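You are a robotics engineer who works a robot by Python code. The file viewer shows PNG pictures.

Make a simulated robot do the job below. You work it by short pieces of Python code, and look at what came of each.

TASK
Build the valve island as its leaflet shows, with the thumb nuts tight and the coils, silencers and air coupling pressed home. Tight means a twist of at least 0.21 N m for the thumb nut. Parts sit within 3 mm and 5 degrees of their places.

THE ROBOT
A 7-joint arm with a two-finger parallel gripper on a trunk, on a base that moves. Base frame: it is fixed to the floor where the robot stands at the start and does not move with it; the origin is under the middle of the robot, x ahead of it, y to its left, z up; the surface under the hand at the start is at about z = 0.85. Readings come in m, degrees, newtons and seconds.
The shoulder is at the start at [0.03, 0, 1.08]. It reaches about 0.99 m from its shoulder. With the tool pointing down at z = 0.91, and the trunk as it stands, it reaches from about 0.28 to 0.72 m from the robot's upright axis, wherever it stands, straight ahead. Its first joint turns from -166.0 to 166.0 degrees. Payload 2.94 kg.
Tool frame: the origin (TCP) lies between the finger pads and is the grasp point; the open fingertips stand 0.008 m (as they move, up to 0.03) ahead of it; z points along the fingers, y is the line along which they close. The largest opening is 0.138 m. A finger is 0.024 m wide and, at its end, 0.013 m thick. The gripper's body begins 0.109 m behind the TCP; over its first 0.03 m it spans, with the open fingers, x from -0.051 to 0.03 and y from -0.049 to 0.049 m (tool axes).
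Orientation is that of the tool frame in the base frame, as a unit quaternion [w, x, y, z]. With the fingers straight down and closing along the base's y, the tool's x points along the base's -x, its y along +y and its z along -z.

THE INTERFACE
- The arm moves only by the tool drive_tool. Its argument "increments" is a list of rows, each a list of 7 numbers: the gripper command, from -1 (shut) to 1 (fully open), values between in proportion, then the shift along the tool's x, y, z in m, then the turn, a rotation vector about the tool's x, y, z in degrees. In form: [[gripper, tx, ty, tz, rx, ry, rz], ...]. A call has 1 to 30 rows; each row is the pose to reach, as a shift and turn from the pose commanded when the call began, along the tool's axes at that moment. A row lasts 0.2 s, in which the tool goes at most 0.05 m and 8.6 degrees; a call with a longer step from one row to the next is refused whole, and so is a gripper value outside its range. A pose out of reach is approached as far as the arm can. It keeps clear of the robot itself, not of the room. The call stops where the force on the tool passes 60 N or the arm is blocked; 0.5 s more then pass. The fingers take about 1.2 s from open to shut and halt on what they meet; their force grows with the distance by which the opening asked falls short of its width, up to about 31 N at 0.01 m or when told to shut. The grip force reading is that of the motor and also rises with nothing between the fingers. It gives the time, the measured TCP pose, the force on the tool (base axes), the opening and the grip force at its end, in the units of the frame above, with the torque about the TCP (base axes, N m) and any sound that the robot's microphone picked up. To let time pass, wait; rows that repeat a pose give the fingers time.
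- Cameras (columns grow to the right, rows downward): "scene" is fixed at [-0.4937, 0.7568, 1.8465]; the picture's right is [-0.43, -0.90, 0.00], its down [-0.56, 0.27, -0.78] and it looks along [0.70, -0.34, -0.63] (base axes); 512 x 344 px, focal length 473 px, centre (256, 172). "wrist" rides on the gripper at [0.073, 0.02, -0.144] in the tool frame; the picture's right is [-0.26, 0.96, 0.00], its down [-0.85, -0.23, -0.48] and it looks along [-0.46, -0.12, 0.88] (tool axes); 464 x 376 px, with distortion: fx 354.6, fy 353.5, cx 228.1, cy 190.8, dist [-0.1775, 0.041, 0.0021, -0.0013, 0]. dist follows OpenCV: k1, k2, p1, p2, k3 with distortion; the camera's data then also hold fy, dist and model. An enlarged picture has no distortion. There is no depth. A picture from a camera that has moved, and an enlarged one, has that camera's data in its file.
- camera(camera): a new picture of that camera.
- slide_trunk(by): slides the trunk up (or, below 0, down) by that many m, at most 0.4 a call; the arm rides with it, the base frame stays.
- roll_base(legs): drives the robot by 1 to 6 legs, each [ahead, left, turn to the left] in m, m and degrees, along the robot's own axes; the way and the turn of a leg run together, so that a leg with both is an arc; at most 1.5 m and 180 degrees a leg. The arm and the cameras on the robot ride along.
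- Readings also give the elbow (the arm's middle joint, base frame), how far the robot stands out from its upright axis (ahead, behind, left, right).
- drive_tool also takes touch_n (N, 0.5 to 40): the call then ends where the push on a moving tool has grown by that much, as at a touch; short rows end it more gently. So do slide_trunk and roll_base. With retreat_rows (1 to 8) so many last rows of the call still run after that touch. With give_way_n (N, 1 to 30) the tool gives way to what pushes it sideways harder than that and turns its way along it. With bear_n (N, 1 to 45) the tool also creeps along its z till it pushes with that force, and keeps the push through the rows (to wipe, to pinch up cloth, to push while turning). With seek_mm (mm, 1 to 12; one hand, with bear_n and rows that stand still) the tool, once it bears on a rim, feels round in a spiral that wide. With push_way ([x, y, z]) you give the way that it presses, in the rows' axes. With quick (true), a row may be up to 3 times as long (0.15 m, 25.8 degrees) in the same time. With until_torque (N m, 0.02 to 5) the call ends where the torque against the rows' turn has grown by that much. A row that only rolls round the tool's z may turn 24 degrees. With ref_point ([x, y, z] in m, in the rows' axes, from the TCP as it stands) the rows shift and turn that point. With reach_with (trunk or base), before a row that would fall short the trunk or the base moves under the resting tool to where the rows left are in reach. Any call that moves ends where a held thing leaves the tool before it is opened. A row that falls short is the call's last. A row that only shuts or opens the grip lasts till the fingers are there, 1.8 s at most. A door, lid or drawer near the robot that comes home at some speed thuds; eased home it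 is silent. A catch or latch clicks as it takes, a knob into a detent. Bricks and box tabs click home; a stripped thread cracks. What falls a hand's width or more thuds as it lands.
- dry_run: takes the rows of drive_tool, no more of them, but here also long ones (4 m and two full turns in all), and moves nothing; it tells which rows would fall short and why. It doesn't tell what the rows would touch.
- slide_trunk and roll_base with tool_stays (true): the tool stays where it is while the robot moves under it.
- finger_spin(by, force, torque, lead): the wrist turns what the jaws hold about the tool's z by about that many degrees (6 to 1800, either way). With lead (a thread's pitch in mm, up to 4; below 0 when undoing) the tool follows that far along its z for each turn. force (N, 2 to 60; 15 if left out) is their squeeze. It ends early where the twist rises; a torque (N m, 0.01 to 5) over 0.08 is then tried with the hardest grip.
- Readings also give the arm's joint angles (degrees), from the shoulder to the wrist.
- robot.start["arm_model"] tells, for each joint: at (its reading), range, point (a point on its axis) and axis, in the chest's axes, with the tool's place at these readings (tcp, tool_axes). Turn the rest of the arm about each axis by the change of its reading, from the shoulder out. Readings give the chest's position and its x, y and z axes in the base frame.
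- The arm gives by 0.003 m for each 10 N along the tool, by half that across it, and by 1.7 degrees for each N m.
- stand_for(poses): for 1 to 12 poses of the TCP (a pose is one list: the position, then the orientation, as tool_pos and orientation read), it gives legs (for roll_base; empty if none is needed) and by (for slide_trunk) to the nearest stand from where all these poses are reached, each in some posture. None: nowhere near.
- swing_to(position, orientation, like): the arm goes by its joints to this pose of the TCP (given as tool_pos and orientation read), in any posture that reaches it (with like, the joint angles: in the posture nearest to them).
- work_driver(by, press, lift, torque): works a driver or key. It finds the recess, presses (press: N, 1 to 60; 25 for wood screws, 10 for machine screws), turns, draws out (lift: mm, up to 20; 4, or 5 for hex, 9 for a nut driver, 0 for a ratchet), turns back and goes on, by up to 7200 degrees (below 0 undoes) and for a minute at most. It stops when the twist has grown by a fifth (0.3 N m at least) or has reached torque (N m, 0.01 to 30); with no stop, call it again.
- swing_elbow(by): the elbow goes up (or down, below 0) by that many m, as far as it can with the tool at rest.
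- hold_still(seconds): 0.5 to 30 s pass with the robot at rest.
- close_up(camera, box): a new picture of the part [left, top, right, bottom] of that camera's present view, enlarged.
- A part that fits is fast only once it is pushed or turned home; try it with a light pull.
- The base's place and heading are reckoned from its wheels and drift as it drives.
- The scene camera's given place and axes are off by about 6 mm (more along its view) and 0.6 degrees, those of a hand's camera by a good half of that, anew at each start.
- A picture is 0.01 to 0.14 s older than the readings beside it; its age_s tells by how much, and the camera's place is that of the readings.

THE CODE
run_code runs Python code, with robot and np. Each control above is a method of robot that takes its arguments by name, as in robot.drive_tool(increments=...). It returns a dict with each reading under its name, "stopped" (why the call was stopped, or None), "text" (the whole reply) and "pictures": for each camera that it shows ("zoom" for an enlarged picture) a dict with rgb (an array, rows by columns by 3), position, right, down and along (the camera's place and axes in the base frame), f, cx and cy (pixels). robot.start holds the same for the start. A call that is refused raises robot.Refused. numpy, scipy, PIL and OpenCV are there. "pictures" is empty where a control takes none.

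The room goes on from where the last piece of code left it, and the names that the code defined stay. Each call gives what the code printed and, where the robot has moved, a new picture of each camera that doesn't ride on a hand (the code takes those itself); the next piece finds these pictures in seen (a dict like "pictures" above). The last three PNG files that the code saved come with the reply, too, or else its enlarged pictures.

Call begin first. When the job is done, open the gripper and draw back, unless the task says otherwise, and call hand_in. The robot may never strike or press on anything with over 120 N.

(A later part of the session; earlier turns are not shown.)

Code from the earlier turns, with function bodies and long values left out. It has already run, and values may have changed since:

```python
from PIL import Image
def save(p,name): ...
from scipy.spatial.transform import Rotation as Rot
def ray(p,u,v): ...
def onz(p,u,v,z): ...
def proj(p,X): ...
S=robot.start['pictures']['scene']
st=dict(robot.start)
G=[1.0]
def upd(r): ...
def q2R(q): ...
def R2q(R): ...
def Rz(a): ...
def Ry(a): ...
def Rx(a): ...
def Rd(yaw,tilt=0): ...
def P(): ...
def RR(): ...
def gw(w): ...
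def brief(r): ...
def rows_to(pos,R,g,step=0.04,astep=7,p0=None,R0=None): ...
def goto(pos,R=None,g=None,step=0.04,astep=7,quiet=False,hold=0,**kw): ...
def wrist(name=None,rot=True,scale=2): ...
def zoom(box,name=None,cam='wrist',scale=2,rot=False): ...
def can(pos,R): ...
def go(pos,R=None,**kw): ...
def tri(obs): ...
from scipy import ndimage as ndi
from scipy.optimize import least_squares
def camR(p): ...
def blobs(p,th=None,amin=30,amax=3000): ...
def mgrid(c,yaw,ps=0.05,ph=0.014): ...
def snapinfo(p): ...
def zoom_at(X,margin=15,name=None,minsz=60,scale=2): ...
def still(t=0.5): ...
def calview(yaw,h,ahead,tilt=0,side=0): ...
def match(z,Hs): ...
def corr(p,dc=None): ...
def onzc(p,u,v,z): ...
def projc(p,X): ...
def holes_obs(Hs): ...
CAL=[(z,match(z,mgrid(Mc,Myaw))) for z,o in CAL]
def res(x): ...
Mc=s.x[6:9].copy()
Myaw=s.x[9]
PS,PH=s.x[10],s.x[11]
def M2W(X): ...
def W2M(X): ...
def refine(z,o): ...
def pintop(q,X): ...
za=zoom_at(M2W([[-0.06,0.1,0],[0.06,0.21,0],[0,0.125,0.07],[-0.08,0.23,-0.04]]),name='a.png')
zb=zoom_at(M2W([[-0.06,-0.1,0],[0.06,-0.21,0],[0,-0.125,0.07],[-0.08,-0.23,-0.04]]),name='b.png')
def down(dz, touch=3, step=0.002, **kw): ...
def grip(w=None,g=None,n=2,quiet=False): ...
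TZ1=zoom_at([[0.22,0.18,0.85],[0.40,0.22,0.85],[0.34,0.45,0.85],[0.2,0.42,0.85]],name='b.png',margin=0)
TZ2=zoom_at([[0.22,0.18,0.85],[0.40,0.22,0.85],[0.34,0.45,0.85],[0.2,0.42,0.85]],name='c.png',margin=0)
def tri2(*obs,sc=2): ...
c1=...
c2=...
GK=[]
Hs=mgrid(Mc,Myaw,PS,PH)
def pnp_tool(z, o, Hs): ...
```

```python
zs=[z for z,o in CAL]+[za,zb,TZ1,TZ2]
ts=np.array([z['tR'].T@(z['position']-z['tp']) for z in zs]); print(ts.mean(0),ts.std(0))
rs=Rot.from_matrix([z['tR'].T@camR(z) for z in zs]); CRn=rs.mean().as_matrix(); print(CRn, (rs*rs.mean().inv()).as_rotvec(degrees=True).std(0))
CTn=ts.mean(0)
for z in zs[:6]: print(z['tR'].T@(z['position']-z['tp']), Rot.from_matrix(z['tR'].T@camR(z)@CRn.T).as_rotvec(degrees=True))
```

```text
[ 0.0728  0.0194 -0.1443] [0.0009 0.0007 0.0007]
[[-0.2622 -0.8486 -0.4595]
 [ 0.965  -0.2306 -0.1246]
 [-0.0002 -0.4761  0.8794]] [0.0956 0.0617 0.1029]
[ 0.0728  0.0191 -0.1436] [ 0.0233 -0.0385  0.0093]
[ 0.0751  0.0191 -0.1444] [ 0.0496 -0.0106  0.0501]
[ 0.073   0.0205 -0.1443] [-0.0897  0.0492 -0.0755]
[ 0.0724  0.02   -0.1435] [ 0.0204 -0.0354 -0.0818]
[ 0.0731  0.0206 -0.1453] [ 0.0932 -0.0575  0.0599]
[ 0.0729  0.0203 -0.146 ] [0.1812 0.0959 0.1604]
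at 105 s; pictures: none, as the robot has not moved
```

```python
CMD={'p':np.array([0.3736,-0.0417,1.0219]),'R':RR().copy()}
ALPHA=[0.0]
def rvm(rv): return Rot.from_rotvec(np.array(rv,float),degrees=True).as_matrix()
def blend(a):
    CMD['p']=CMD['p']+a*(P()-CMD['p'])
    CMD['R']=CMD['R']@rvm(a*Rot.from_matrix(CMD['R'].T@RR()).as_rotvec(degrees=True))
def drive(rows,free=True,**kw):
    p0,R0=CMD['p'].copy(),CMD['R'].copy()
    r=upd(robot.drive_tool(increments=rows,**kw))
    last=np.array(rows[-1][1:],float)
    odd=any(k in kw for k in('bear_n','seek_mm','give_way_n','ref_point','reach_with'))
    if odd or 'short' in r['text']:
        CMD['p']=P().copy()
        if np.linalg.norm(last[3:])>0 or 'give_way_n' in kw or 'short' in r['text']: CMD['R']=RR().copy()
    elif r['stopped']:
        d=R0@last[:3]; n=np.linalg.norm(d)
        if n>1e-6: CMD['p']=p0+d/n*((P()-p0)@d/n)
        if np.linalg.norm(last[3:])>1.0: CMD['R']=RR().copy()
    else:
        CMD['p']=p0+R0@last[:3]; CMD['R']=R0@rvm(last[3:])
        if free and ALPHA[0]>0 and np.linalg.norm(last[:3])>0.03: blend(ALPHA[0])
    return r
def rows_to(pos,R,g,step=0.04,astep=7):
    p0,R0=CMD['p'],CMD['R']
    d=R0.T@(np.array(pos,float)-p0); rv=Rot.from_matrix(R0.T@R).as_rotvec(degrees=True)
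    n=int(max(1,np.ceil(np.linalg.norm(d)/step),np.ceil(np.linalg.norm(rv)/astep)))
    return [[g]+list(map(float,d*i/n))+list(map(float,rv*i/n)) for i in range(1,n+1)]
def goto(pos,R=None,g=None,step=0.04,astep=7,quiet=False,hold=0,**kw):
    R=CMD['R'] if R is None else R
    if g is not None: G[0]=g
    while True:
        rows=rows_to(pos,R,G[0],step,astep)
        last=len(rows)+hold<=30
        rows=(rows+[rows[-1]]*hold) if last else rows[:26]
        r=drive(rows,**kw)
        if last or r['stopped']: break
    if not quiet or r['stopped']: brief(r)
    return r
def go(pos,R=None,**kw):
    R=CMD['R'] if R is None else R
    if not can(pos,R): raise RuntimeError('unreachable')
    r=goto(pos,R,**kw)
    if r['stopped'] and 'touch_n' not in kw: raise RuntimeError('stopped')
    return r
def down(dz,touch=3,step=0.002,**kw):
    d=CMD['R'].T@np.array([0,0,-dz]); n=int(np.clip(np.ceil(abs(dz)/step),1,30))
    rows=[[G[0]]+list(map(float,d*i/n))+[0,0,0] for i in range(1,n+1)]
    r=drive(rows,free=False,touch_n=touch,**kw); brief(r); return r
def snapinfo(p):
    p=dict(p); p['tp']=P().copy(); p['tR']=RR().copy(); p['cp']=CMD['p'].copy(); p['cR']=CMD['R'].copy()
    return p
def oncmd(p):
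    q=dict(p); C=p['cR']@CRn; q['position']=p['cp']+p['cR']@CTn; q['right'],q['down'],q['along']=C[:,0],C[:,1],C[:,2]; return q
CAL2=[]; DEV=[]
def calview(yaw,h,ahead,tilt=0,side=0):
    pos=Mc+np.array([0,0,h])-Rz(yaw)@np.array([ahead,side,0])
    go(pos,Rd(yaw,tilt),quiet=True); still()
    z,o=holes_obs(mgrid(Mc,Myaw,PS,PH)); CAL2.append((z,o))
    dv=np.r_[(P()-CMD['p'])*1000,Rot.from_matrix(RR()@CMD['R'].T).as_rotvec(degrees=True)]; DEV.append(dv); print(yaw,h,len(o),dv.round(2))
for a in [(15,.11,0.02),(15,.2,0.07),(50,.12,0.02),(85,.15,0.0),(105,.12,0.03),(130,.16,0.03),(60,.22,0.06),(15,.16,0.0),(-20,.12,0.03),(-55,.15,0),(-75,.12,.02),(-30,.22,0.03),(15,.17,-0.02,-15),(15,.13,.06,10),(15,.11,0,0,0.03),(15,.11,0,0,-0.03)]: calview(*a)
print(np.mean(DEV,0),np.std(DEV,0))
```

```text
15 0.11 12 [-0.75  0.77 -0.18 -0.47  0.05  0.29]
15 0.2 12 [-2.05  0.52 -0.48 -0.58  0.04  0.29]
50 0.12 12 [ 0.19 -0.68 -0.18 -0.46 -0.09  0.05]
85 0.15 12 [-0.37 -0.3  -0.48 -0.41 -0.06  0.22]
105 0.12 12 [-0.63  1.08 -0.08 -0.34  0.12  0.11]
130 0.16 12 [-0.25  0.38 -1.18 -0.26 -0.01  0.1 ]
60 0.22 12 [ 0.43 -1.04  1.92 -0.58  0.32  0.26]
15 0.16 12 [-1.47 -1.   -1.88 -0.36  0.07  0.17]
-20 0.12 12 [-1.28 -1.06 -1.18 -0.32  0.17  0.3 ]
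-55 0.15 12 [-0.37  1.2   0.52 -0.25  0.26  0.08]
-75 0.12 12 [ 0.11 -0.32 -1.18 -0.57  0.01  0.21]
-30 0.22 12 [-0.99  1.5  -0.98 -0.19  0.17  0.09]
15 0.17 12 [-1.59  0.72 -1.28 -0.33  0.02  0.11]
15 0.13 12 [ 0.89  0.53 -0.78 -0.49 -0.25  0.19]
15 0.11 12 [-1.63  0.48 -0.48 -0.21 -0.14  0.17]
15 0.11 12 [-1.3  -0.28 -0.48 -0.21 -0.14  0.17]
[-0.6928  0.1545 -0.5203 -0.378   0.0334  0.1758] [0.8111 0.8077 0.847  0.1322 0.1491 0.0777]
at 134 s; pictures: scene, 275_zoom.png, 280_zoom.png, 285_zoom.png
```

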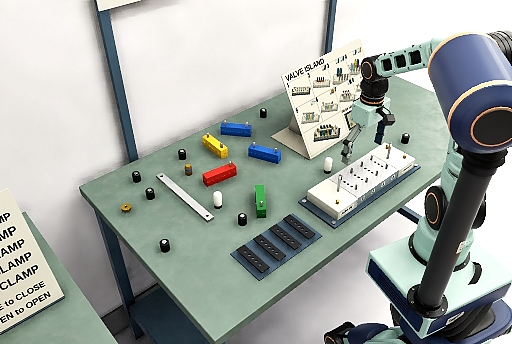

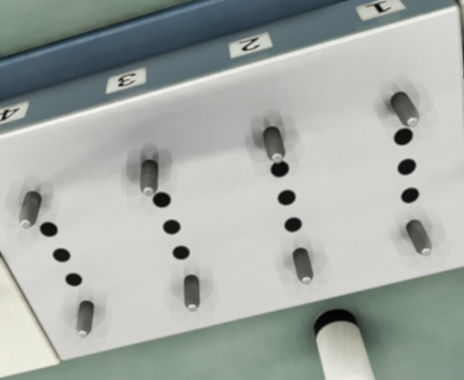

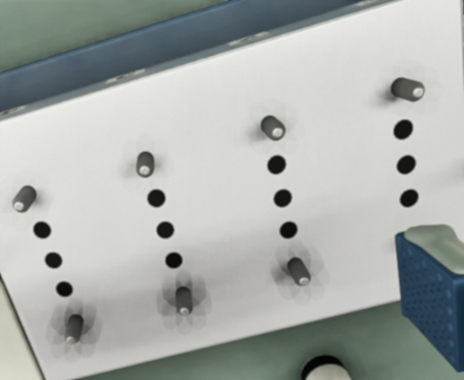

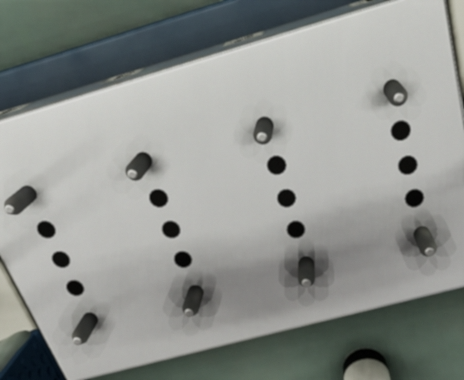

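```python
dR=rvm(np.mean(DEV,0)[3:]); pm=np.mean([z['cp'] for z,o in CAL2],0); dp=np.mean(DEV,0)[:3]/1000
def fixp(p): return pm+dp+dR@(p-pm)
for z,o in CAL2: z['cp']=fixp(z['cp']); z['cR']=dR@z['cR']
CMD['p']=fixp(CMD['p']); CMD['R']=dR@CMD['R']
def fit(data,fixpitch=False,freef=False,tilt=False):
    def res(x):
        ps,ph=(0.05,0.014) if fixpitch else (x[10],x[10]*0.28)
        Hs=mgrid(x[6:9],x[9],ps,ph); out=[]
        if tilt: Hs=x[6:9]+(Hs-x[6:9])@rvm([x[12],x[13],0]).T
        for z,o in data:
            q=corr(z,x[:6]); o=np.array(o); idx=o[:,0].astype(int)
            if freef: q['f']=q['f']*(1+x[11])
            rng=np.linalg.norm(Hs[idx]-q['position'],axis=1)[:,None]
            out.append(((proj(q,Hs[idx])-o[:,1:])/z['f']*rng*1000).ravel())
        return out
    s=least_squares(lambda x:np.concatenate(res(x)),np.r_[np.zeros(6),Mc,Myaw,0.05,0,0,0],x_scale=[.001]*9+[.1,.001,.001,.1,.1])
    rr=np.array([r_.reshape(-1,2).mean(0) for r_ in res(s.x)])
    print('t',s.x[:3]*1000,'r',np.degrees(s.x[3:6]),'M',s.x[6:10],'pitch,f,tilt',s.x[10:]*1000,'view rms',rr.std(0),'all',np.concatenate(res(s.x)).std())
    return s.x
D2=[(oncmd(z),o) for z,o in CAL2]
x1=fit(D2); x2=fit(D2,True); x3=fit(D2,True,True); x4=fit(D2,False,True,True)
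x5=fit(CAL2); x6=fit(CAL2+CAL);x7=fit(CAL2+CAL,True,True)
```

```text
t [ 1.0417 -0.5377 -4.3429] r [0.5386 0.1952 0.0429] M [ 0.3937 -0.0371  0.8937 15.6381] pitch,f,tilt [49.9302  0.      0.      0.    ] view rms [0.2357 0.3491] all 0.321330099826132
t [ 1.0551 -0.4559 -4.76  ] r [0.5378 0.1923 0.0414] M [ 0.3937 -0.0371  0.8937 15.6386] pitch,f,tilt [50.  0.  0.  0.] view rms [0.2364 0.3499] all 0.3219271922471689
t [ 1.0677 -0.5043 -4.4469] r [0.529  0.19   0.0417] M [ 0.3937 -0.0371  0.8938 15.6376] pitch,f,tilt [19.8108 -1.1344  0.      0.    ] view rms [0.2357 0.3503] all 0.3218621796251282
t [ 0.9962 -0.5232 -4.367 ] r [0.5428 0.2011 0.0608] M [ 0.3938 -0.0371  0.8937 15.6428] pitch,f,tilt [ 49.9295   0.2003  50.2501 227.5754] view rms [0.2345 0.3501] all 0.32030202716500966
t [ 1.5496 -4.8427 -3.3589] r [-0.2044  0.0902 -0.1864] M [ 0.3937 -0.0378  0.8937 15.8557] pitch,f,tilt [49.7023  0.      0.      0.    ] view rms [0.5777 0.5413] all 0.5804155238174431
t [ 1.4565 -4.1839 -2.096 ] r [0.0244 0.0686 0.0769] M [ 0.3936 -0.0379  0.8926 15.5691] pitch,f,tilt [49.6882  0.      0.      0.    ] view rms [0.6086 0.5834] all 0.6085560082334444
t [ 1.5727 -4.1263 -2.577 ] r [-0.042   0.0466  0.0731] M [ 0.3936 -0.0379  0.8929 15.5663] pitch,f,tilt [50.    -5.253  0.     0.   ] view rms [0.6219 0.5785] all 0.6140809378815921
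at 134 s; pictures: none, as the robot has not moved
```

```python
DC=x2[:6].copy(); Mc=x2[6:9].copy(); Myaw=x2[9]; PS,PH=0.05,0.014
_snap=snapinfo
def snapinfo(p): return oncmd(_snap(p))
def zoom_at(X,margin=15,name=None,minsz=60,scale=2):
    w=dict(WN); w.update(cp=CMD['p'],cR=CMD['R']); w=corr(oncmd(w))
    uv=proj(w,X); lo=uv.min(0)-margin; hi=uv.max(0)+margin
    c=(lo+hi)/2; h=np.maximum((hi-lo)/2,minsz/2)
    box=[max(0,c[0]-h[0]),max(0,c[1]-h[1]),min(464,c[0]+h[0]),min(376,c[1]+h[1])]
    return snapinfo(zoom(box,name,scale=scale))
WN={k:v for k,v in wrist().items() if k!='rgb'}
from PIL import ImageDraw
def overlay(p,curves,name,scale=2,pts=None):
    im=Image.fromarray(p['rgb']); im=im.resize((im.width*scale,im.height*scale),Image.BICUBIC); d=ImageDraw.Draw(im)
    q=corr(p) if 'cp' in p else p
    for c in curves:
        uv=proj(q,c)*scale; d.line([tuple(a) for a in uv],fill=(255,0,255),width=1)
    if pts is not None:
        for a in proj(q,pts)*scale: d.line([(a[0]-5,a[1]),(a[0]+5,a[1])],fill=(255,0,0)); d.line([(a[0],a[1]-5),(a[0],a[1]+5)],fill=(255,0,0))
    if name: im.save(name)
    return im
def circ(c,r,R=np.eye(3)): a=np.linspace(0,2*np.pi,40); return np.array(c)+np.stack([r*np.cos(a),r*np.sin(a),0*a],1)@R.T
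go(M2W([-0.07,-0.16,0.13]),Rd(15),quiet=True); still()
zb=zoom_at(M2W([[-0.04,-0.11,0],[0.045,-0.19,0],[0,-0.125,0.07]]),name='b.png')
go(M2W([-0.07,0.16,0.13]),Rd(15),quiet=True); still()
za=zoom_at(M2W([[-0.04,0.11,0],[0.045,0.19,0],[0,0.125,0.07]]),name='a.png')
go([0.33,0.3,1.0],Rd(-30),g=gw(0.027)); still()
uv=proj(S,P())[0]
zf=zoom([uv[0]-28,uv[1]-45,uv[0]+28,uv[1]+15],None,cam='scene'); 
cur=[CMD['p']+np.array([[0,y,-0.08],[0,y,0.03]])@CMD['R'].T for y in np.arange(-0.05,0.051,0.01)]+[CMD['p']+np.array([[0,-0.05,z_],[0,0.05,z_]])@CMD['R'].T for z_ in np.arange(-0.07,0.031,0.02)]
overlay(zf,cur,'c.png',3)
```

```text
t 141.1 pos [0.3297 0.3009 1.0015] yaw -30.1 z-ax [ 0.0014 -0.0025 -1.    ] F [-0.3, 0.1, 0.1] T [0.01, -0.03, 0.0] w 0.0272 gf 0.1
at 142 s; pictures: scene, b.png, a.png, c.png
```

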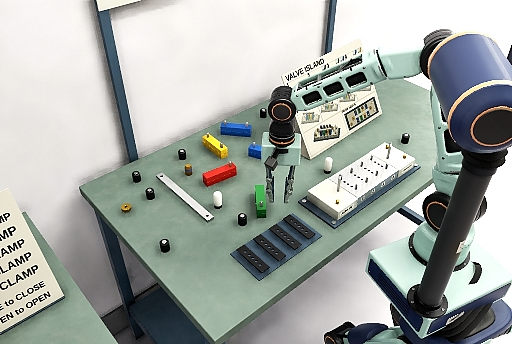

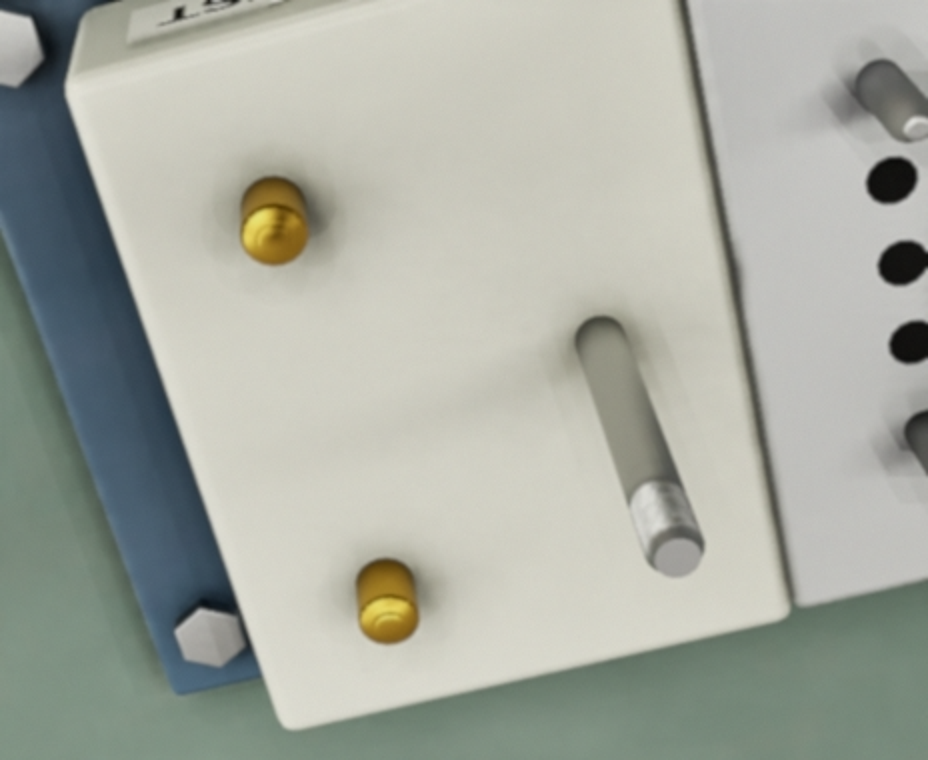

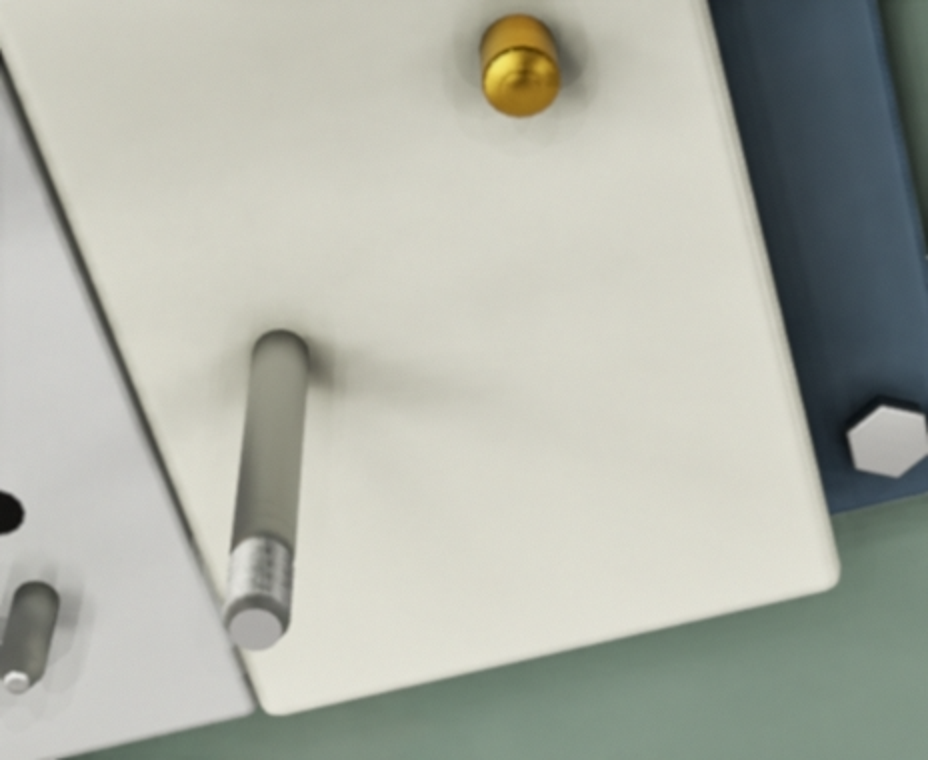

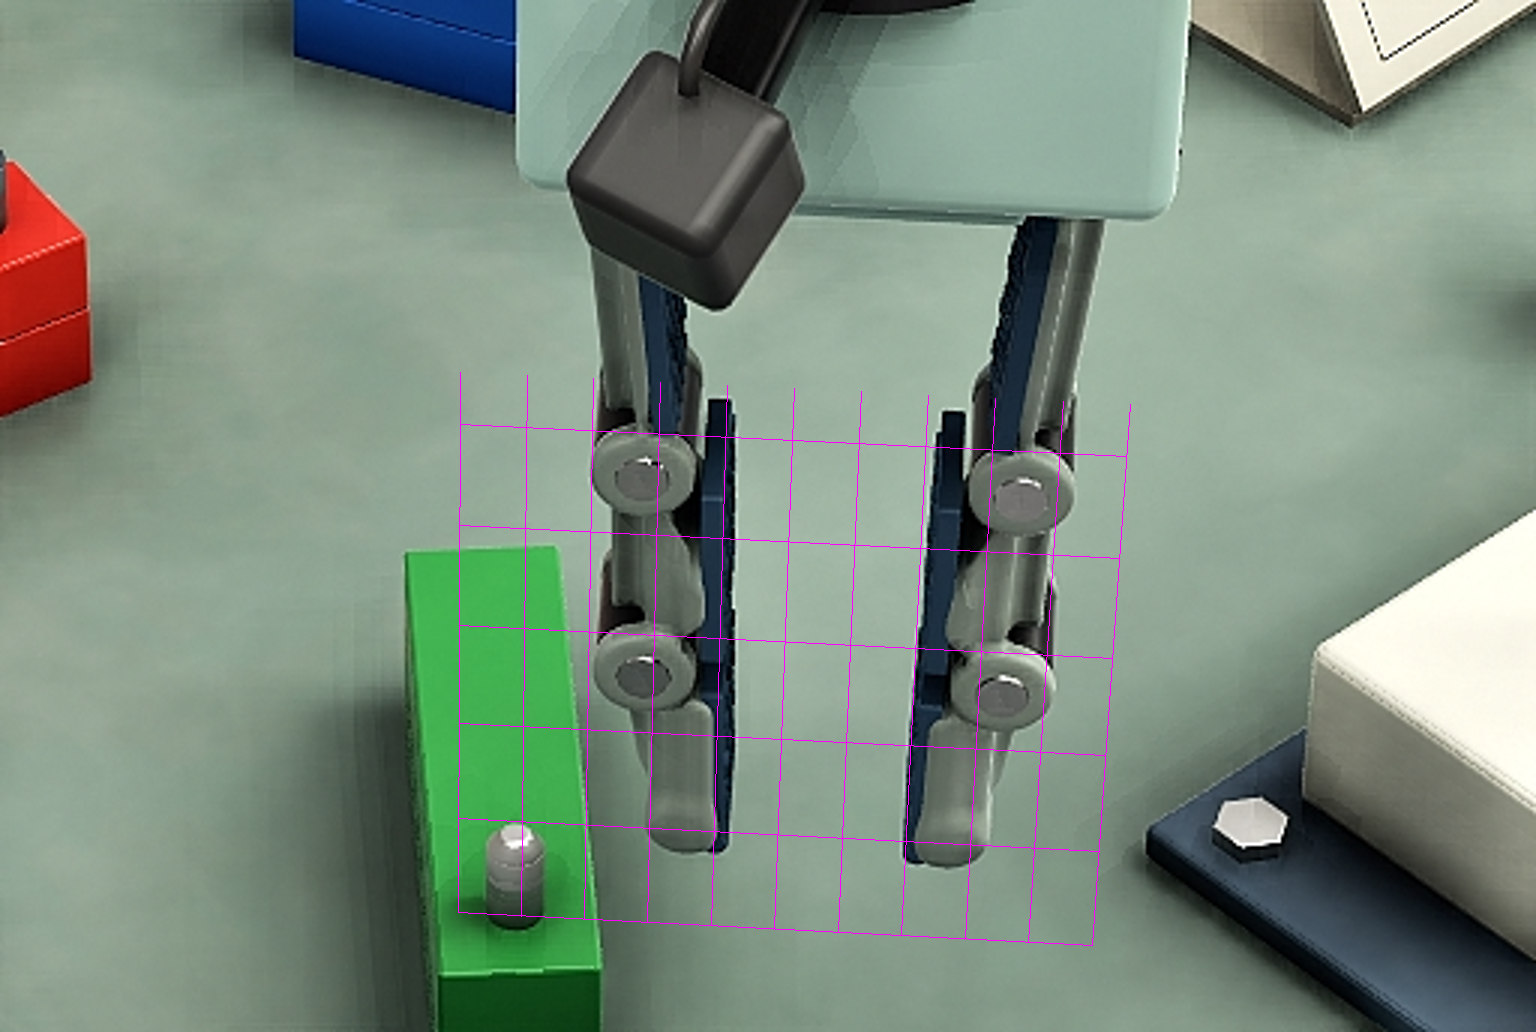

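```python
def vert(p,base,top,z0,sc=2):
    B=onzc(p,base[0]/sc,base[1]/sc,z0); o,d=ray(corr(p),top[0]/sc,top[1]/sc)
    t=((B[:2]-o[:2])@d[:2])/(d[:2]@d[:2]); T=o+t*d
    return B,T
for p,b,t in [(za,(281,355),(256,628)),(zb,(600,340),(677,556)),(za,(518,48),(521,80)),(zb,(273,206),(274,237)),(zb,(386,585),(388,620)),(za,(36,603),(15,682))]:
    B,T=vert(p,b,t,Mc[2]); print(W2M(B),W2M(T))
print(W2M(onzc(zb,891/2,180/2,Mc[2])),W2M(onzc(zb,903/2,262/2,Mc[2])))
go([0.26,0.27,0.99],Rd(15),g=1,quiet=True); still()
TZ1=zoom_at([[0.25,0.20,0.86],[0.37,0.23,0.86],[0.33,0.39,0.86],[0.22,0.36,0.86]],name='a.png',margin=0)
go([0.31,0.25,0.99],Rd(85),quiet=True); still()
TZ2=zoom_at([[0.25,0.20,0.86],[0.37,0.23,0.86],[0.33,0.39,0.86],[0.22,0.36,0.86]],name='b.png',margin=0)
```

```text
[0.0013 0.1216 0.    ] [0.0014 0.1219 0.0634]
[-0.0013 -0.1223  0.    ] [-0.0013 -0.1223  0.0634]
[-0.0339  0.1648  0.    ] [-0.0339  0.1647  0.0107]
[-0.0368 -0.1652  0.    ] [-0.0368 -0.1652  0.012 ]
[ 0.0333 -0.1653  0.    ] [ 0.0333 -0.1656  0.0104]
[0.0314 0.0745 0.    ] [0.0313 0.0743 0.0189]
[-0.0155 -0.0753  0.    ] [-0.0017 -0.0752  0.    ]
at 147 s; pictures: scene, a.png, b.png
```

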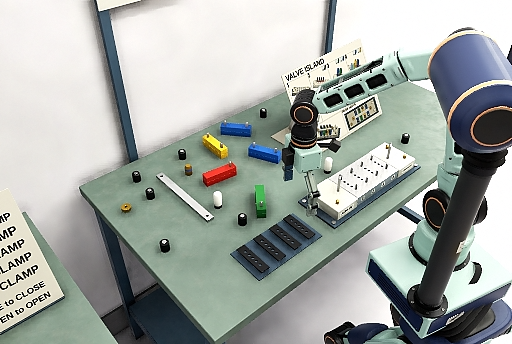

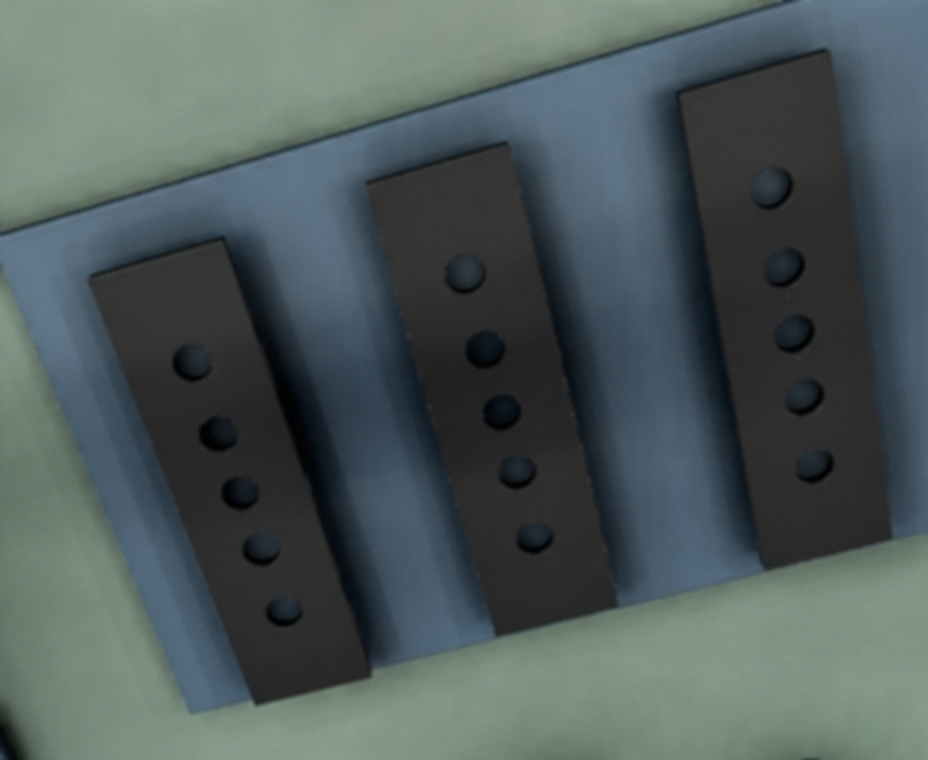

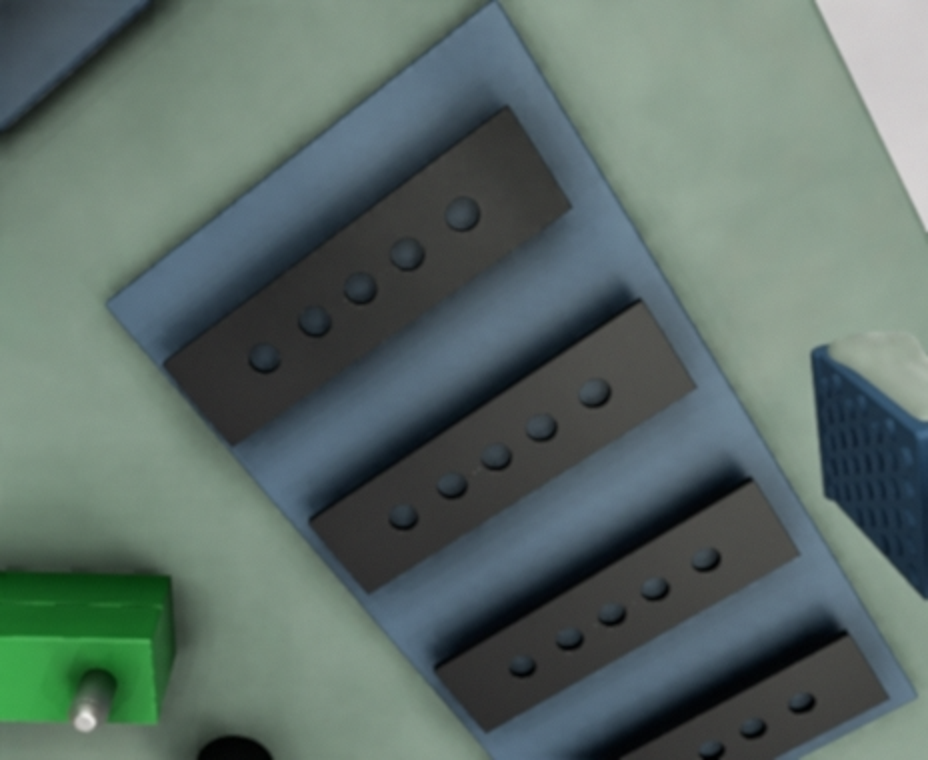

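```python
c1=[[(90,276),(224,238),(372,678),(255,705)],[(367,183),(507,142),(619,606),(497,636)],[(679,93),(828,49),(893,538),(766,570)]]
c2=[[(508,105),(572,205),(235,445),(164,364)],[(642,298),(698,385),(370,593),(309,520)],[(752,478),(801,552),(487,732),(436,667)]]
for a,b in zip(c1,c2):
    pts=np.array([tri2((TZ1,*u),(TZ2,*v))[0] for u,v in zip(a,b)]); print(pts, pts.mean(0))
    for zz in (0.862,0.865):
        q=np.array([onzc(TZ1,u/2,v/2,zz) for u,v in a]); d=(q[2]+q[3]-q[0]-q[1])/2
        print(zz,q.mean(0),'len',np.linalg.norm(d),'w',np.linalg.norm(q[1]-q[0]),np.linalg.norm(q[2]-q[3]),'yaw',np.degrees(np.arctan2(d[1],d[0])))
print(tri2((TZ1,191,714),(TZ2,107,302)))
```

```text
[[0.2628 0.2152 0.8619]
 [0.2551 0.2418 0.8621]
 [0.3542 0.2699 0.8642]
 [0.3622 0.2435 0.8634]] [0.3086 0.2426 0.8629]
0.862 [0.3093 0.2427 0.862 ] len 0.10441568763713216 w 0.02770145764174843 0.027767235896107263 yaw 15.65847745747046
0.865 [0.3079 0.243  0.865 ] len 0.10328191352361113 w 0.02740066763316123 0.02746573164923165 yaw 15.658477457470447
[[0.2448 0.2696 0.8615]
 [0.2369 0.2959 0.863 ]
 [0.3367 0.3244 0.8628]
 [0.3447 0.2978 0.8619]] [0.2908 0.2969 0.8623]
0.862 [0.2912 0.2972 0.862 ] len 0.10421023623921959 w 0.0274383479291749 0.027716832071643514 yaw 15.903584670195066
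0.865 [0.29   0.2969 0.865 ] len 0.10307869297320636 w 0.027140414837856355 0.02741587512328871 yaw 15.903584670195102
[[0.2286 0.3278 0.8605]
 [0.2206 0.3539 0.862 ]
 [0.3205 0.3822 0.8623]
 [0.3278 0.3554 0.862 ]] [0.2744 0.3548 0.8617]
0.862 [0.2748 0.3552 0.862 ] len 0.10409516105895557 w 0.027603291118881466 0.027521791394400807 yaw 15.889624405479301
0.865 [0.2738 0.3543 0.865 ] len 0.10296486731074417 w 0.027303567029266385 0.027222952251099466 yaw 15.88962440547926
(array([0.3727, 0.2267, 0.8508]), np.float64(0.00031412128115123174))
at 147 s; pictures: none, as the robot has not moved
```

```python
def rect(c,yaw,L,W,R=None):
    R=Rz(yaw) if R is None else R
    return np.array(c)+np.array([[-L/2,-W/2,0],[L/2,-W/2,0],[L/2,W/2,0],[-L/2,W/2,0],[-L/2,-W/2,0]])@R.T
def gasket_curves(c,yaw):
    return [rect(c,yaw,0.104,0.0275)]+[circ(np.array(c)+Rz(yaw)@[x,0,0],0.0042) for x in(-.03,-.014,0,.014,.03)]
def edgefit(p,curves_fn,x0,search=8,scale=None,iters=3,sign=None,mask=None,verbose=False,chan=None):
    # fit parameters so that the projected curves lie on the image edges
    img=p['rgb'].astype(float) if chan is None else chan(p['rgb'].astype(float))[...,None]
    img=np.stack([ndi.gaussian_filter(img[...,k],1.0) for k in range(img.shape[2])],2)
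    q=corr(p); x=np.array(x0,float); H,W=img.shape[:2]
    def samples(x):
        A=[];B=[]
        for c in curves_fn(x):
            c=np.array(c)
            if len(c)<10:
                for a,b in zip(c[:-1],c[1:]):
                    n=max(4,int(round(np.linalg.norm(b-a)/0.002+0.01))); t=(np.arange(n)[:,None]+.5)/n
                    A.append(a+(b-a)*t); B.append(a+(b-a)*(t+0.01))
            else: A.append((c[:-1]+c[1:])/2); B.append((c[:-1]+c[1:])/2+(c[1:]-c[:-1])*0.1)
        return np.vstack(A),np.vstack(B)
    for it in range(iters):
        A,B=samples(x); a=proj(q,A); t=proj(q,B)-a; t/=np.linalg.norm(t,axis=1)[:,None]; nrm=np.stack([t[:,1],-t[:,0]],1)
        sr=max(3,search/(it+1)); ss=np.arange(-sr,sr+.01,0.25)
        pts=a[:,None]+nrm[:,None]*ss[None,:,None]
        prof=np.stack([ndi.map_coordinates(img[...,k],[pts[...,1]-.5,pts[...,0]-.5],order=1,mode='nearest') for k in range(img.shape[2])],2)
        gr=np.linalg.norm(np.gradient(prof,axis=1),axis=2); k=gr.argmax(1); stg=gr.max(1)*4
        ok=(k>0)&(k<len(ss)-1)&(stg>2.0)&(a[:,0]>3)&(a[:,0]<W-3)&(a[:,1]>3)&(a[:,1]<H-3)
        if mask is not None: ok&=mask(A)
        tgt=a+nrm*ss[k][:,None]
        def f(x): return ((proj(q,samples(x)[0])-tgt)*nrm).sum(1)[ok]
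        s=least_squares(f,x,loss='cauchy',f_scale=0.7,x_scale=scale if scale is not None else 0.001); x=s.x
    r=f(x)
    if verbose: print('fit',x,'n',ok.sum(),'/',len(ok),'inl',(abs(r)<1).sum(),'med',np.median(abs(r)).round(2))
    return x
GZ=0.863
GKc=[np.array([0.3088,0.2427,GZ]),np.array([0.2908,0.2971,GZ]),np.array([0.2745,0.3549,GZ]),np.array([0.2601,0.4130,GZ])]
def look_gasket(c,yaw):
    go([c[0],c[1],0.93],Rd(yaw),g=gw(0.06),quiet=True); still()
    z=zoom_at(rect(c,yaw,0.104,0.0275),margin=12)
    x=edgefit(z,lambda x:gasket_curves([x[0],x[1],GZ],x[2]),[c[0],c[1],yaw],search=10,scale=[.001,.001,1],verbose=True)
    overlay(z,gasket_curves([x[0],x[1],GZ],x[2]),'a.png')
    return np.array([x[0],x[1],GZ]),x[2]
gc,gy=look_gasket(GKc[0],15.7)
```

```text
fit [ 0.3097  0.2432 15.5492] n 313 / 327 inl 175 med 0.83
at 150 s; pictures: scene, a.png
```

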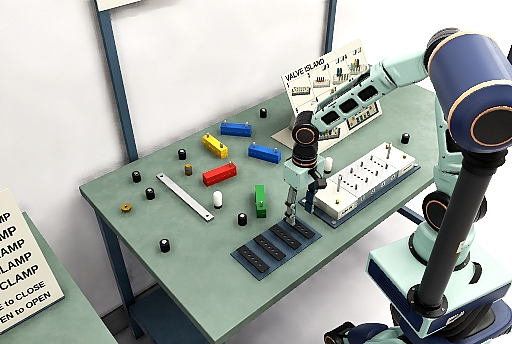

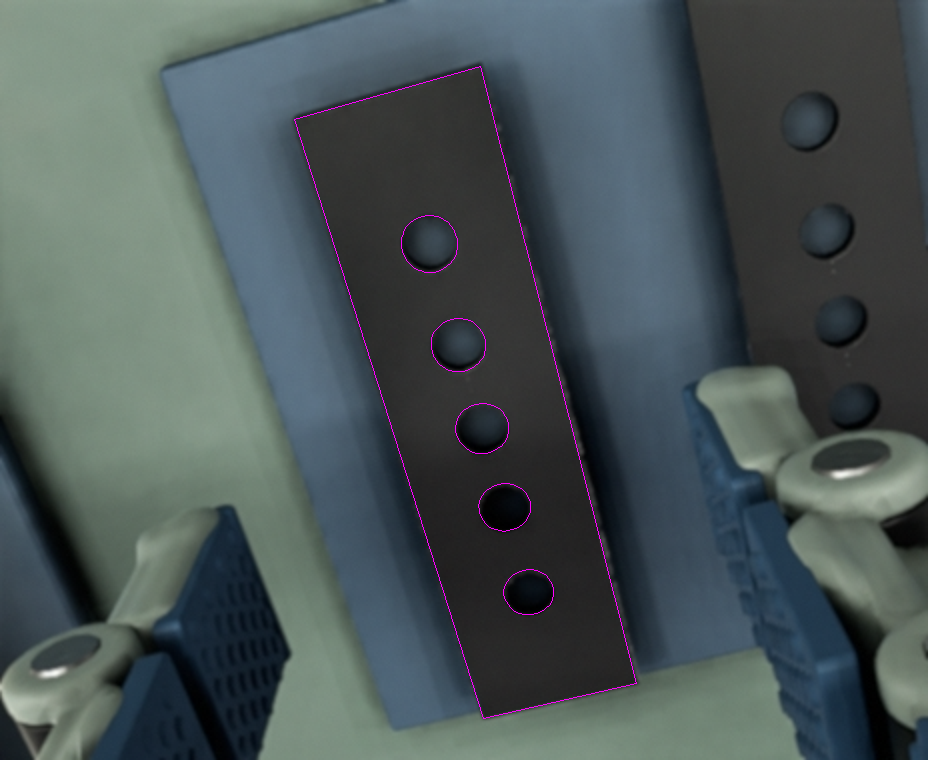

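```python
def T2W(X): return CMD['p']+np.array(X,float)@CMD['R'].T
def W2T(X): return (np.array(X,float)-CMD['p'])@CMD['R']
def pick_gasket(gc,gy):
    go([gc[0],gc[1],0.905],Rd(gy),g=gw(0.04),quiet=True,hold=2)
    r=goto([gc[0],gc[1],0.8865],step=0.004,touch_n=4)
    if r['stopped']: raise RuntimeError('touch')
    grip(0.031,quiet=True); grip(0.021,n=3)
    go([gc[0],gc[1],0.92],step=0.01); still()
    return zoom_at(T2W(rect([0,0,0.0235],0,0.104,0.0275)),margin=12)
z=pick_gasket(gc,gy)
overlay(z,gasket_curves(T2W([0,0,0.0235]),gy),'a.png')
```

```text
t 151.9 pos [0.3111 0.2426 0.8884] yaw 15.4 z-ax [ 0.  0. -1.] F [0.2, -0.2, -0.7] T [-0.03, -0.01, 0.02] w 0.0405 gf 0.0  
t 153.6 pos [0.3111 0.2426 0.8884] yaw 15.4 z-ax [ 0.  0. -1.] F [-0.1, -0.8, 0.1] T [0.0, -0.01, 0.02] w 0.0279 gf 17.4  
t 154.9 pos [0.3095 0.2439 0.9193] yaw 15.4 z-ax [ 0.  0. -1.] F [-0.2, 0.2, -0.3] T [-0.01, 0.01, 0.03] w 0.0279 gf 17.0
at 155 s; pictures: scene, a.png
```

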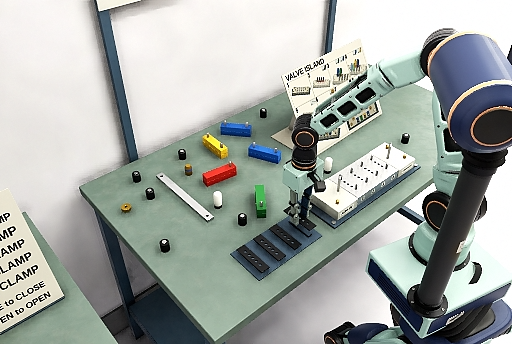

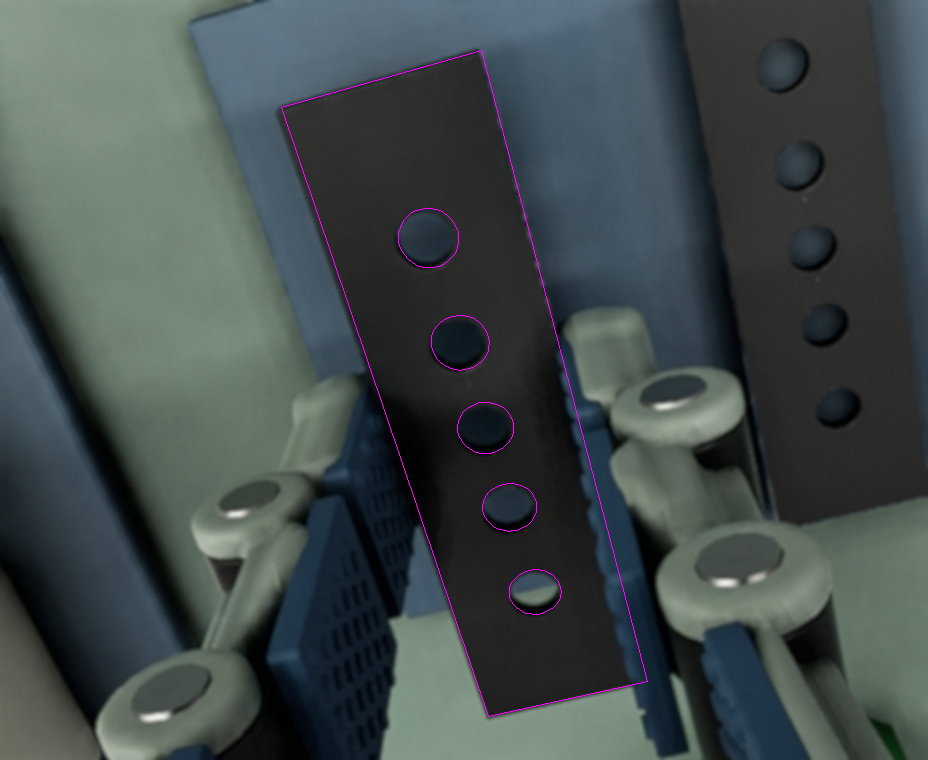

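```python
def locate_holes(stations=(0,1,2,3),fityaw=True,name=None):
    global Mc,Myaw
    idx=[i*3+j for i in stations for j in range(3)]
    Hs=mgrid(Mc,Myaw,PS,PH); z=zoom_at(Hs[idx],margin=25,minsz=150); o=np.array(match(z,Hs[idx]))
    q=corr(z); ii=np.array(idx)[o[:,0].astype(int)]
    def f(x): return np.r_[(proj(q,mgrid([x[0],x[1],Mc[2]],x[2],PS,PH)[ii])-o[:,1:]).ravel(),(x[2]-15.64)*(3 if fityaw else 100)]
    s=least_squares(f,[Mc[0],Mc[1],Myaw],loss='cauchy',f_scale=1.5,x_scale=[.001,.001,1])
    print('holes',len(o),'shift mm',(s.x[:2]-Mc[:2])*1000,'yaw',s.x[2],'res',np.abs(s.fun).max().round(2))
    Mc=np.array([s.x[0],s.x[1],Mc[2]]); Myaw=s.x[2]
    if name: overlay(z,[circ(M2W([j*.03,(1.5-i)*PS,0.0]),0.0034) for i in range(4) for j in(-1,1)],name,pts=np.vstack([mgrid(Mc,Myaw,PS,PH),M2W([[j*.03,(1.5-i)*PS,0.0185] for i in range(4) for j in(-1,1)])]))
    return z
def held_gasket(name=None,zt=0.0235):
    z=zoom_at(T2W(rect([0,0,zt],0,0.104,0.0275)),margin=12)
    c=T2W([0,0,zt]); yaw=np.degrees(np.arctan2(-CMD['R'][0,1],CMD['R'][1,1]))
    x=edgefit(z,lambda x:gasket_curves([x[0],x[1],c[2]],x[2]),[c[0],c[1],yaw],search=6,scale=[.001,.001,1],verbose=True)
    if name: overlay(z,gasket_curves([x[0],x[1],c[2]],x[2]),name)
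    off=W2T([x[0],x[1],c[2]]); print('in hand',off*1000,x[2]-yaw)
    return off,x[2]-yaw
def ZU(z): return [CMD['p'][0],CMD['p'][1],z]
def MZ(x,y,z): p=M2W([x,y,0]); p[2]=z; return p
go(ZU(1.02),quiet=True); go(MZ(0,0.075,1.02),Rd(Myaw),quiet=True); go(MZ(0,0.075,0.95),step=0.02); still()
locate_holes((1,2,3),name='a.png'); off,dy=held_gasket('b.png')
```

```text
t 159.4 pos [0.3736 0.0353 0.9505] yaw 15.4 z-ax [ 0.  0. -1.] F [0.2, -0.8, 0.4] T [0.01, 0.0, -0.01] w 0.0279 gf 17.4  
holes 8 shift mm [1.1599 0.4908] yaw 15.867656290338045 res 0.68
fit [ 0.374   0.0347 15.882 ] n 268 / 327 inl 179 med 0.56
in hand [-0.3467 -0.5379 23.5   ] 0.24345937051230848
at 160 s; pictures: scene, a.png, b.png
```

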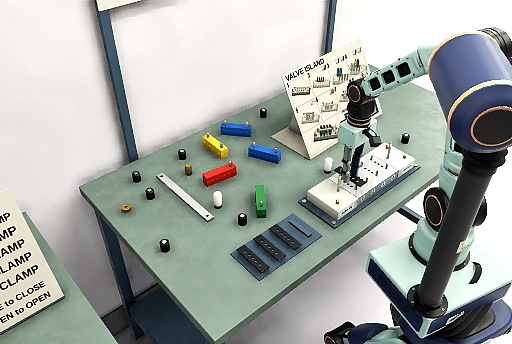

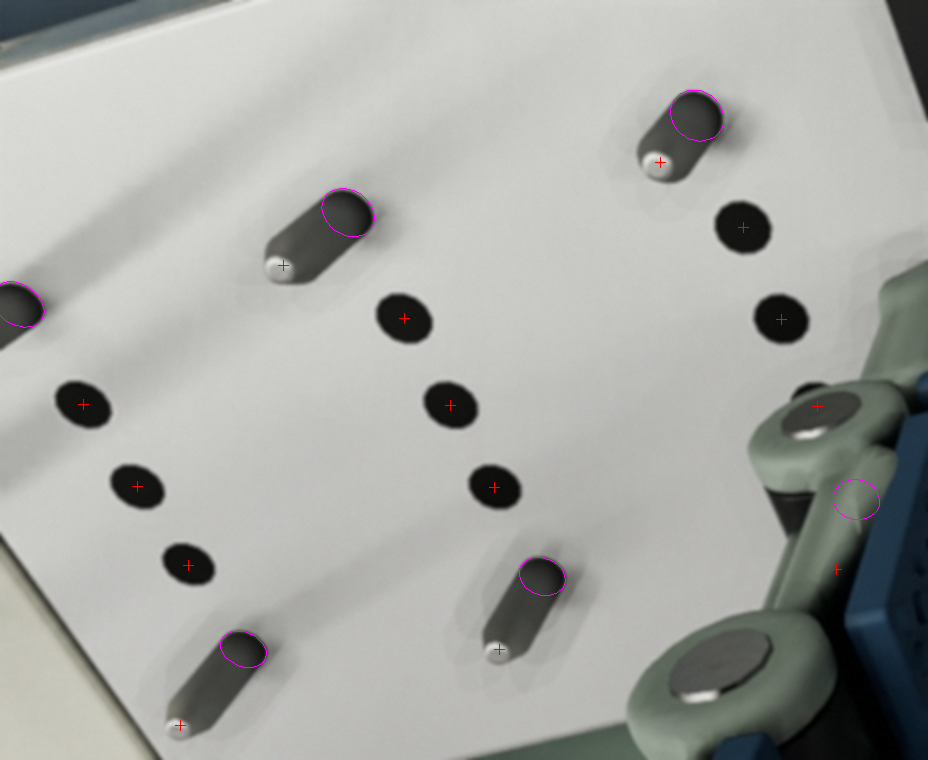

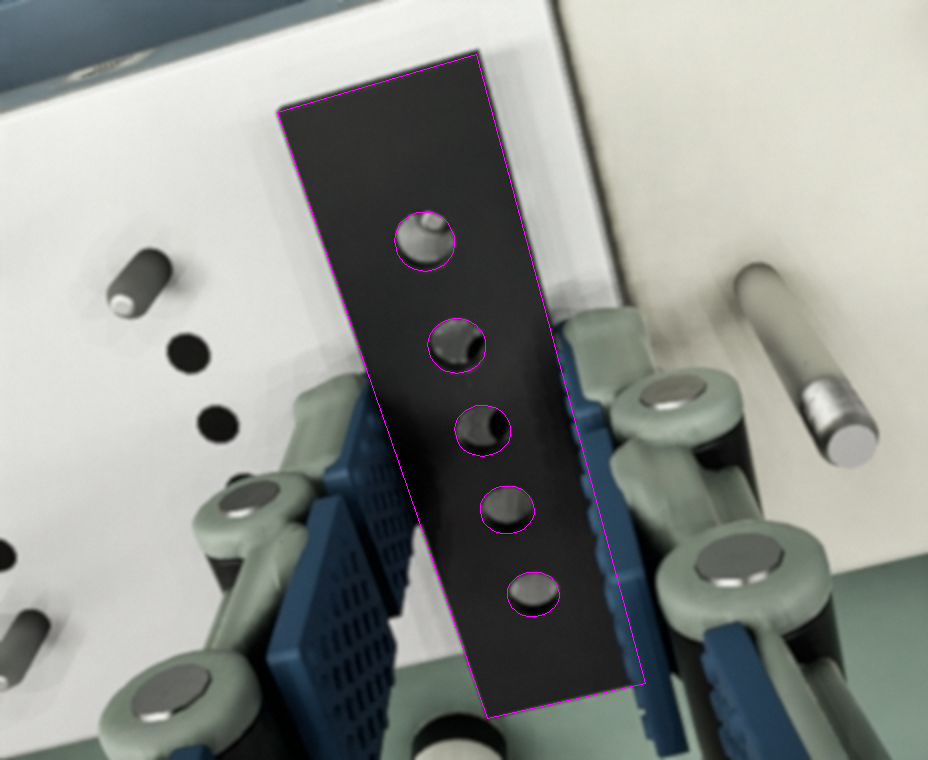

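```python
def align(target_xy_world,off,yaw,z):
    R=Rd(yaw); p=np.array([target_xy_world[0],target_xy_world[1],z])-R@np.array([off[0],off[1],0]); p[2]=z
    return go(p,R,step=0.005,hold=1,quiet=True)
align(M2W([0,0.075,0]),off,Myaw-dy,0.9415); still()
z=zoom_at(T2W(rect([0,0,0.0235],0,0.075,0.0275)),margin=8)
overlay(z,[],'a.png',pts=M2W([[.03,.075,.02],[-.03,.075,.02]]))
```

```text
at 161 s; pictures: scene, a.png
```

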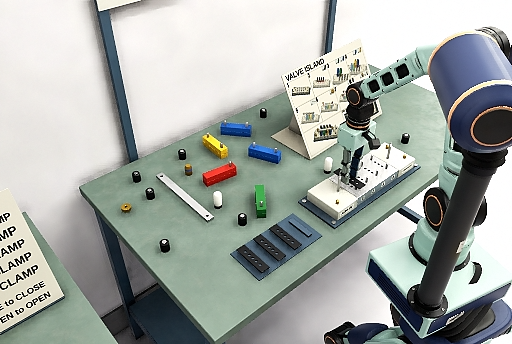

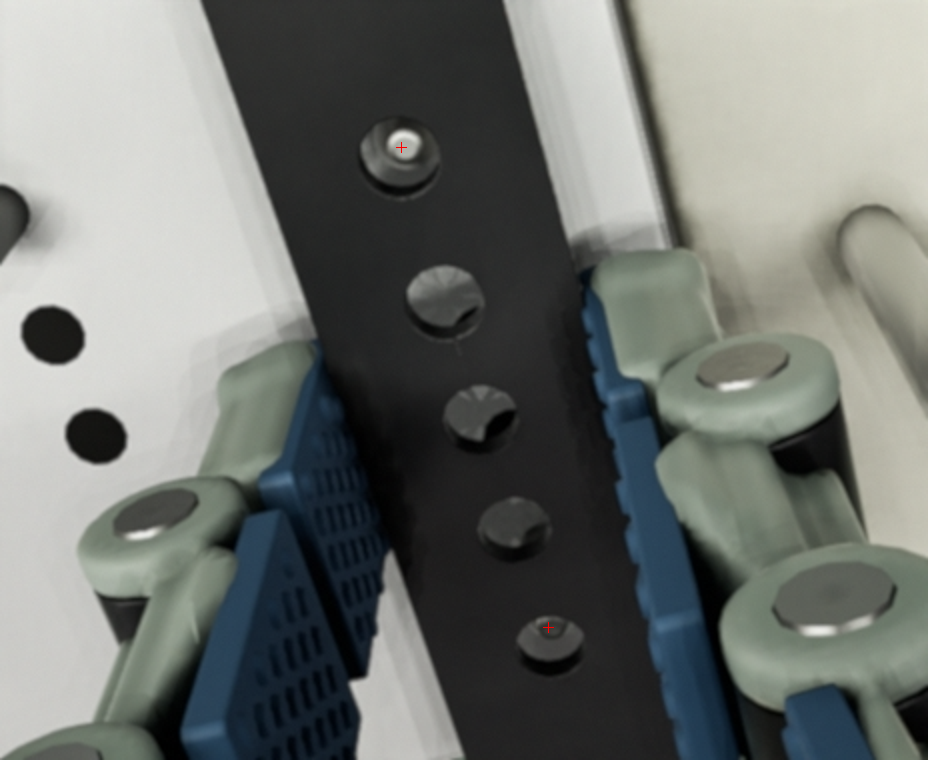

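```python
r=down(0.022,touch=3,step=0.0012); print(CMD['p'])
z=zoom_at(T2W(rect([0,0,0.0235],0,0.104,0.0275)),margin=8,name='a.png')
```

```text
t 165.1 pos [0.3744 0.0354 0.9244] yaw 15.4 z-ax [ 0.  0. -1.] F [-0.9, 0.1, -0.3] T [0.01, -0.01, 0.03] w 0.0279 gf 17.2 STOP: stopped in row 17: the force on the tool changed by as much as was asked; the commanded pose now lies on the row's line, as far along as the tool got
[0.3739 0.036  0.9244]
at 165 s; pictures: scene, a.png
```

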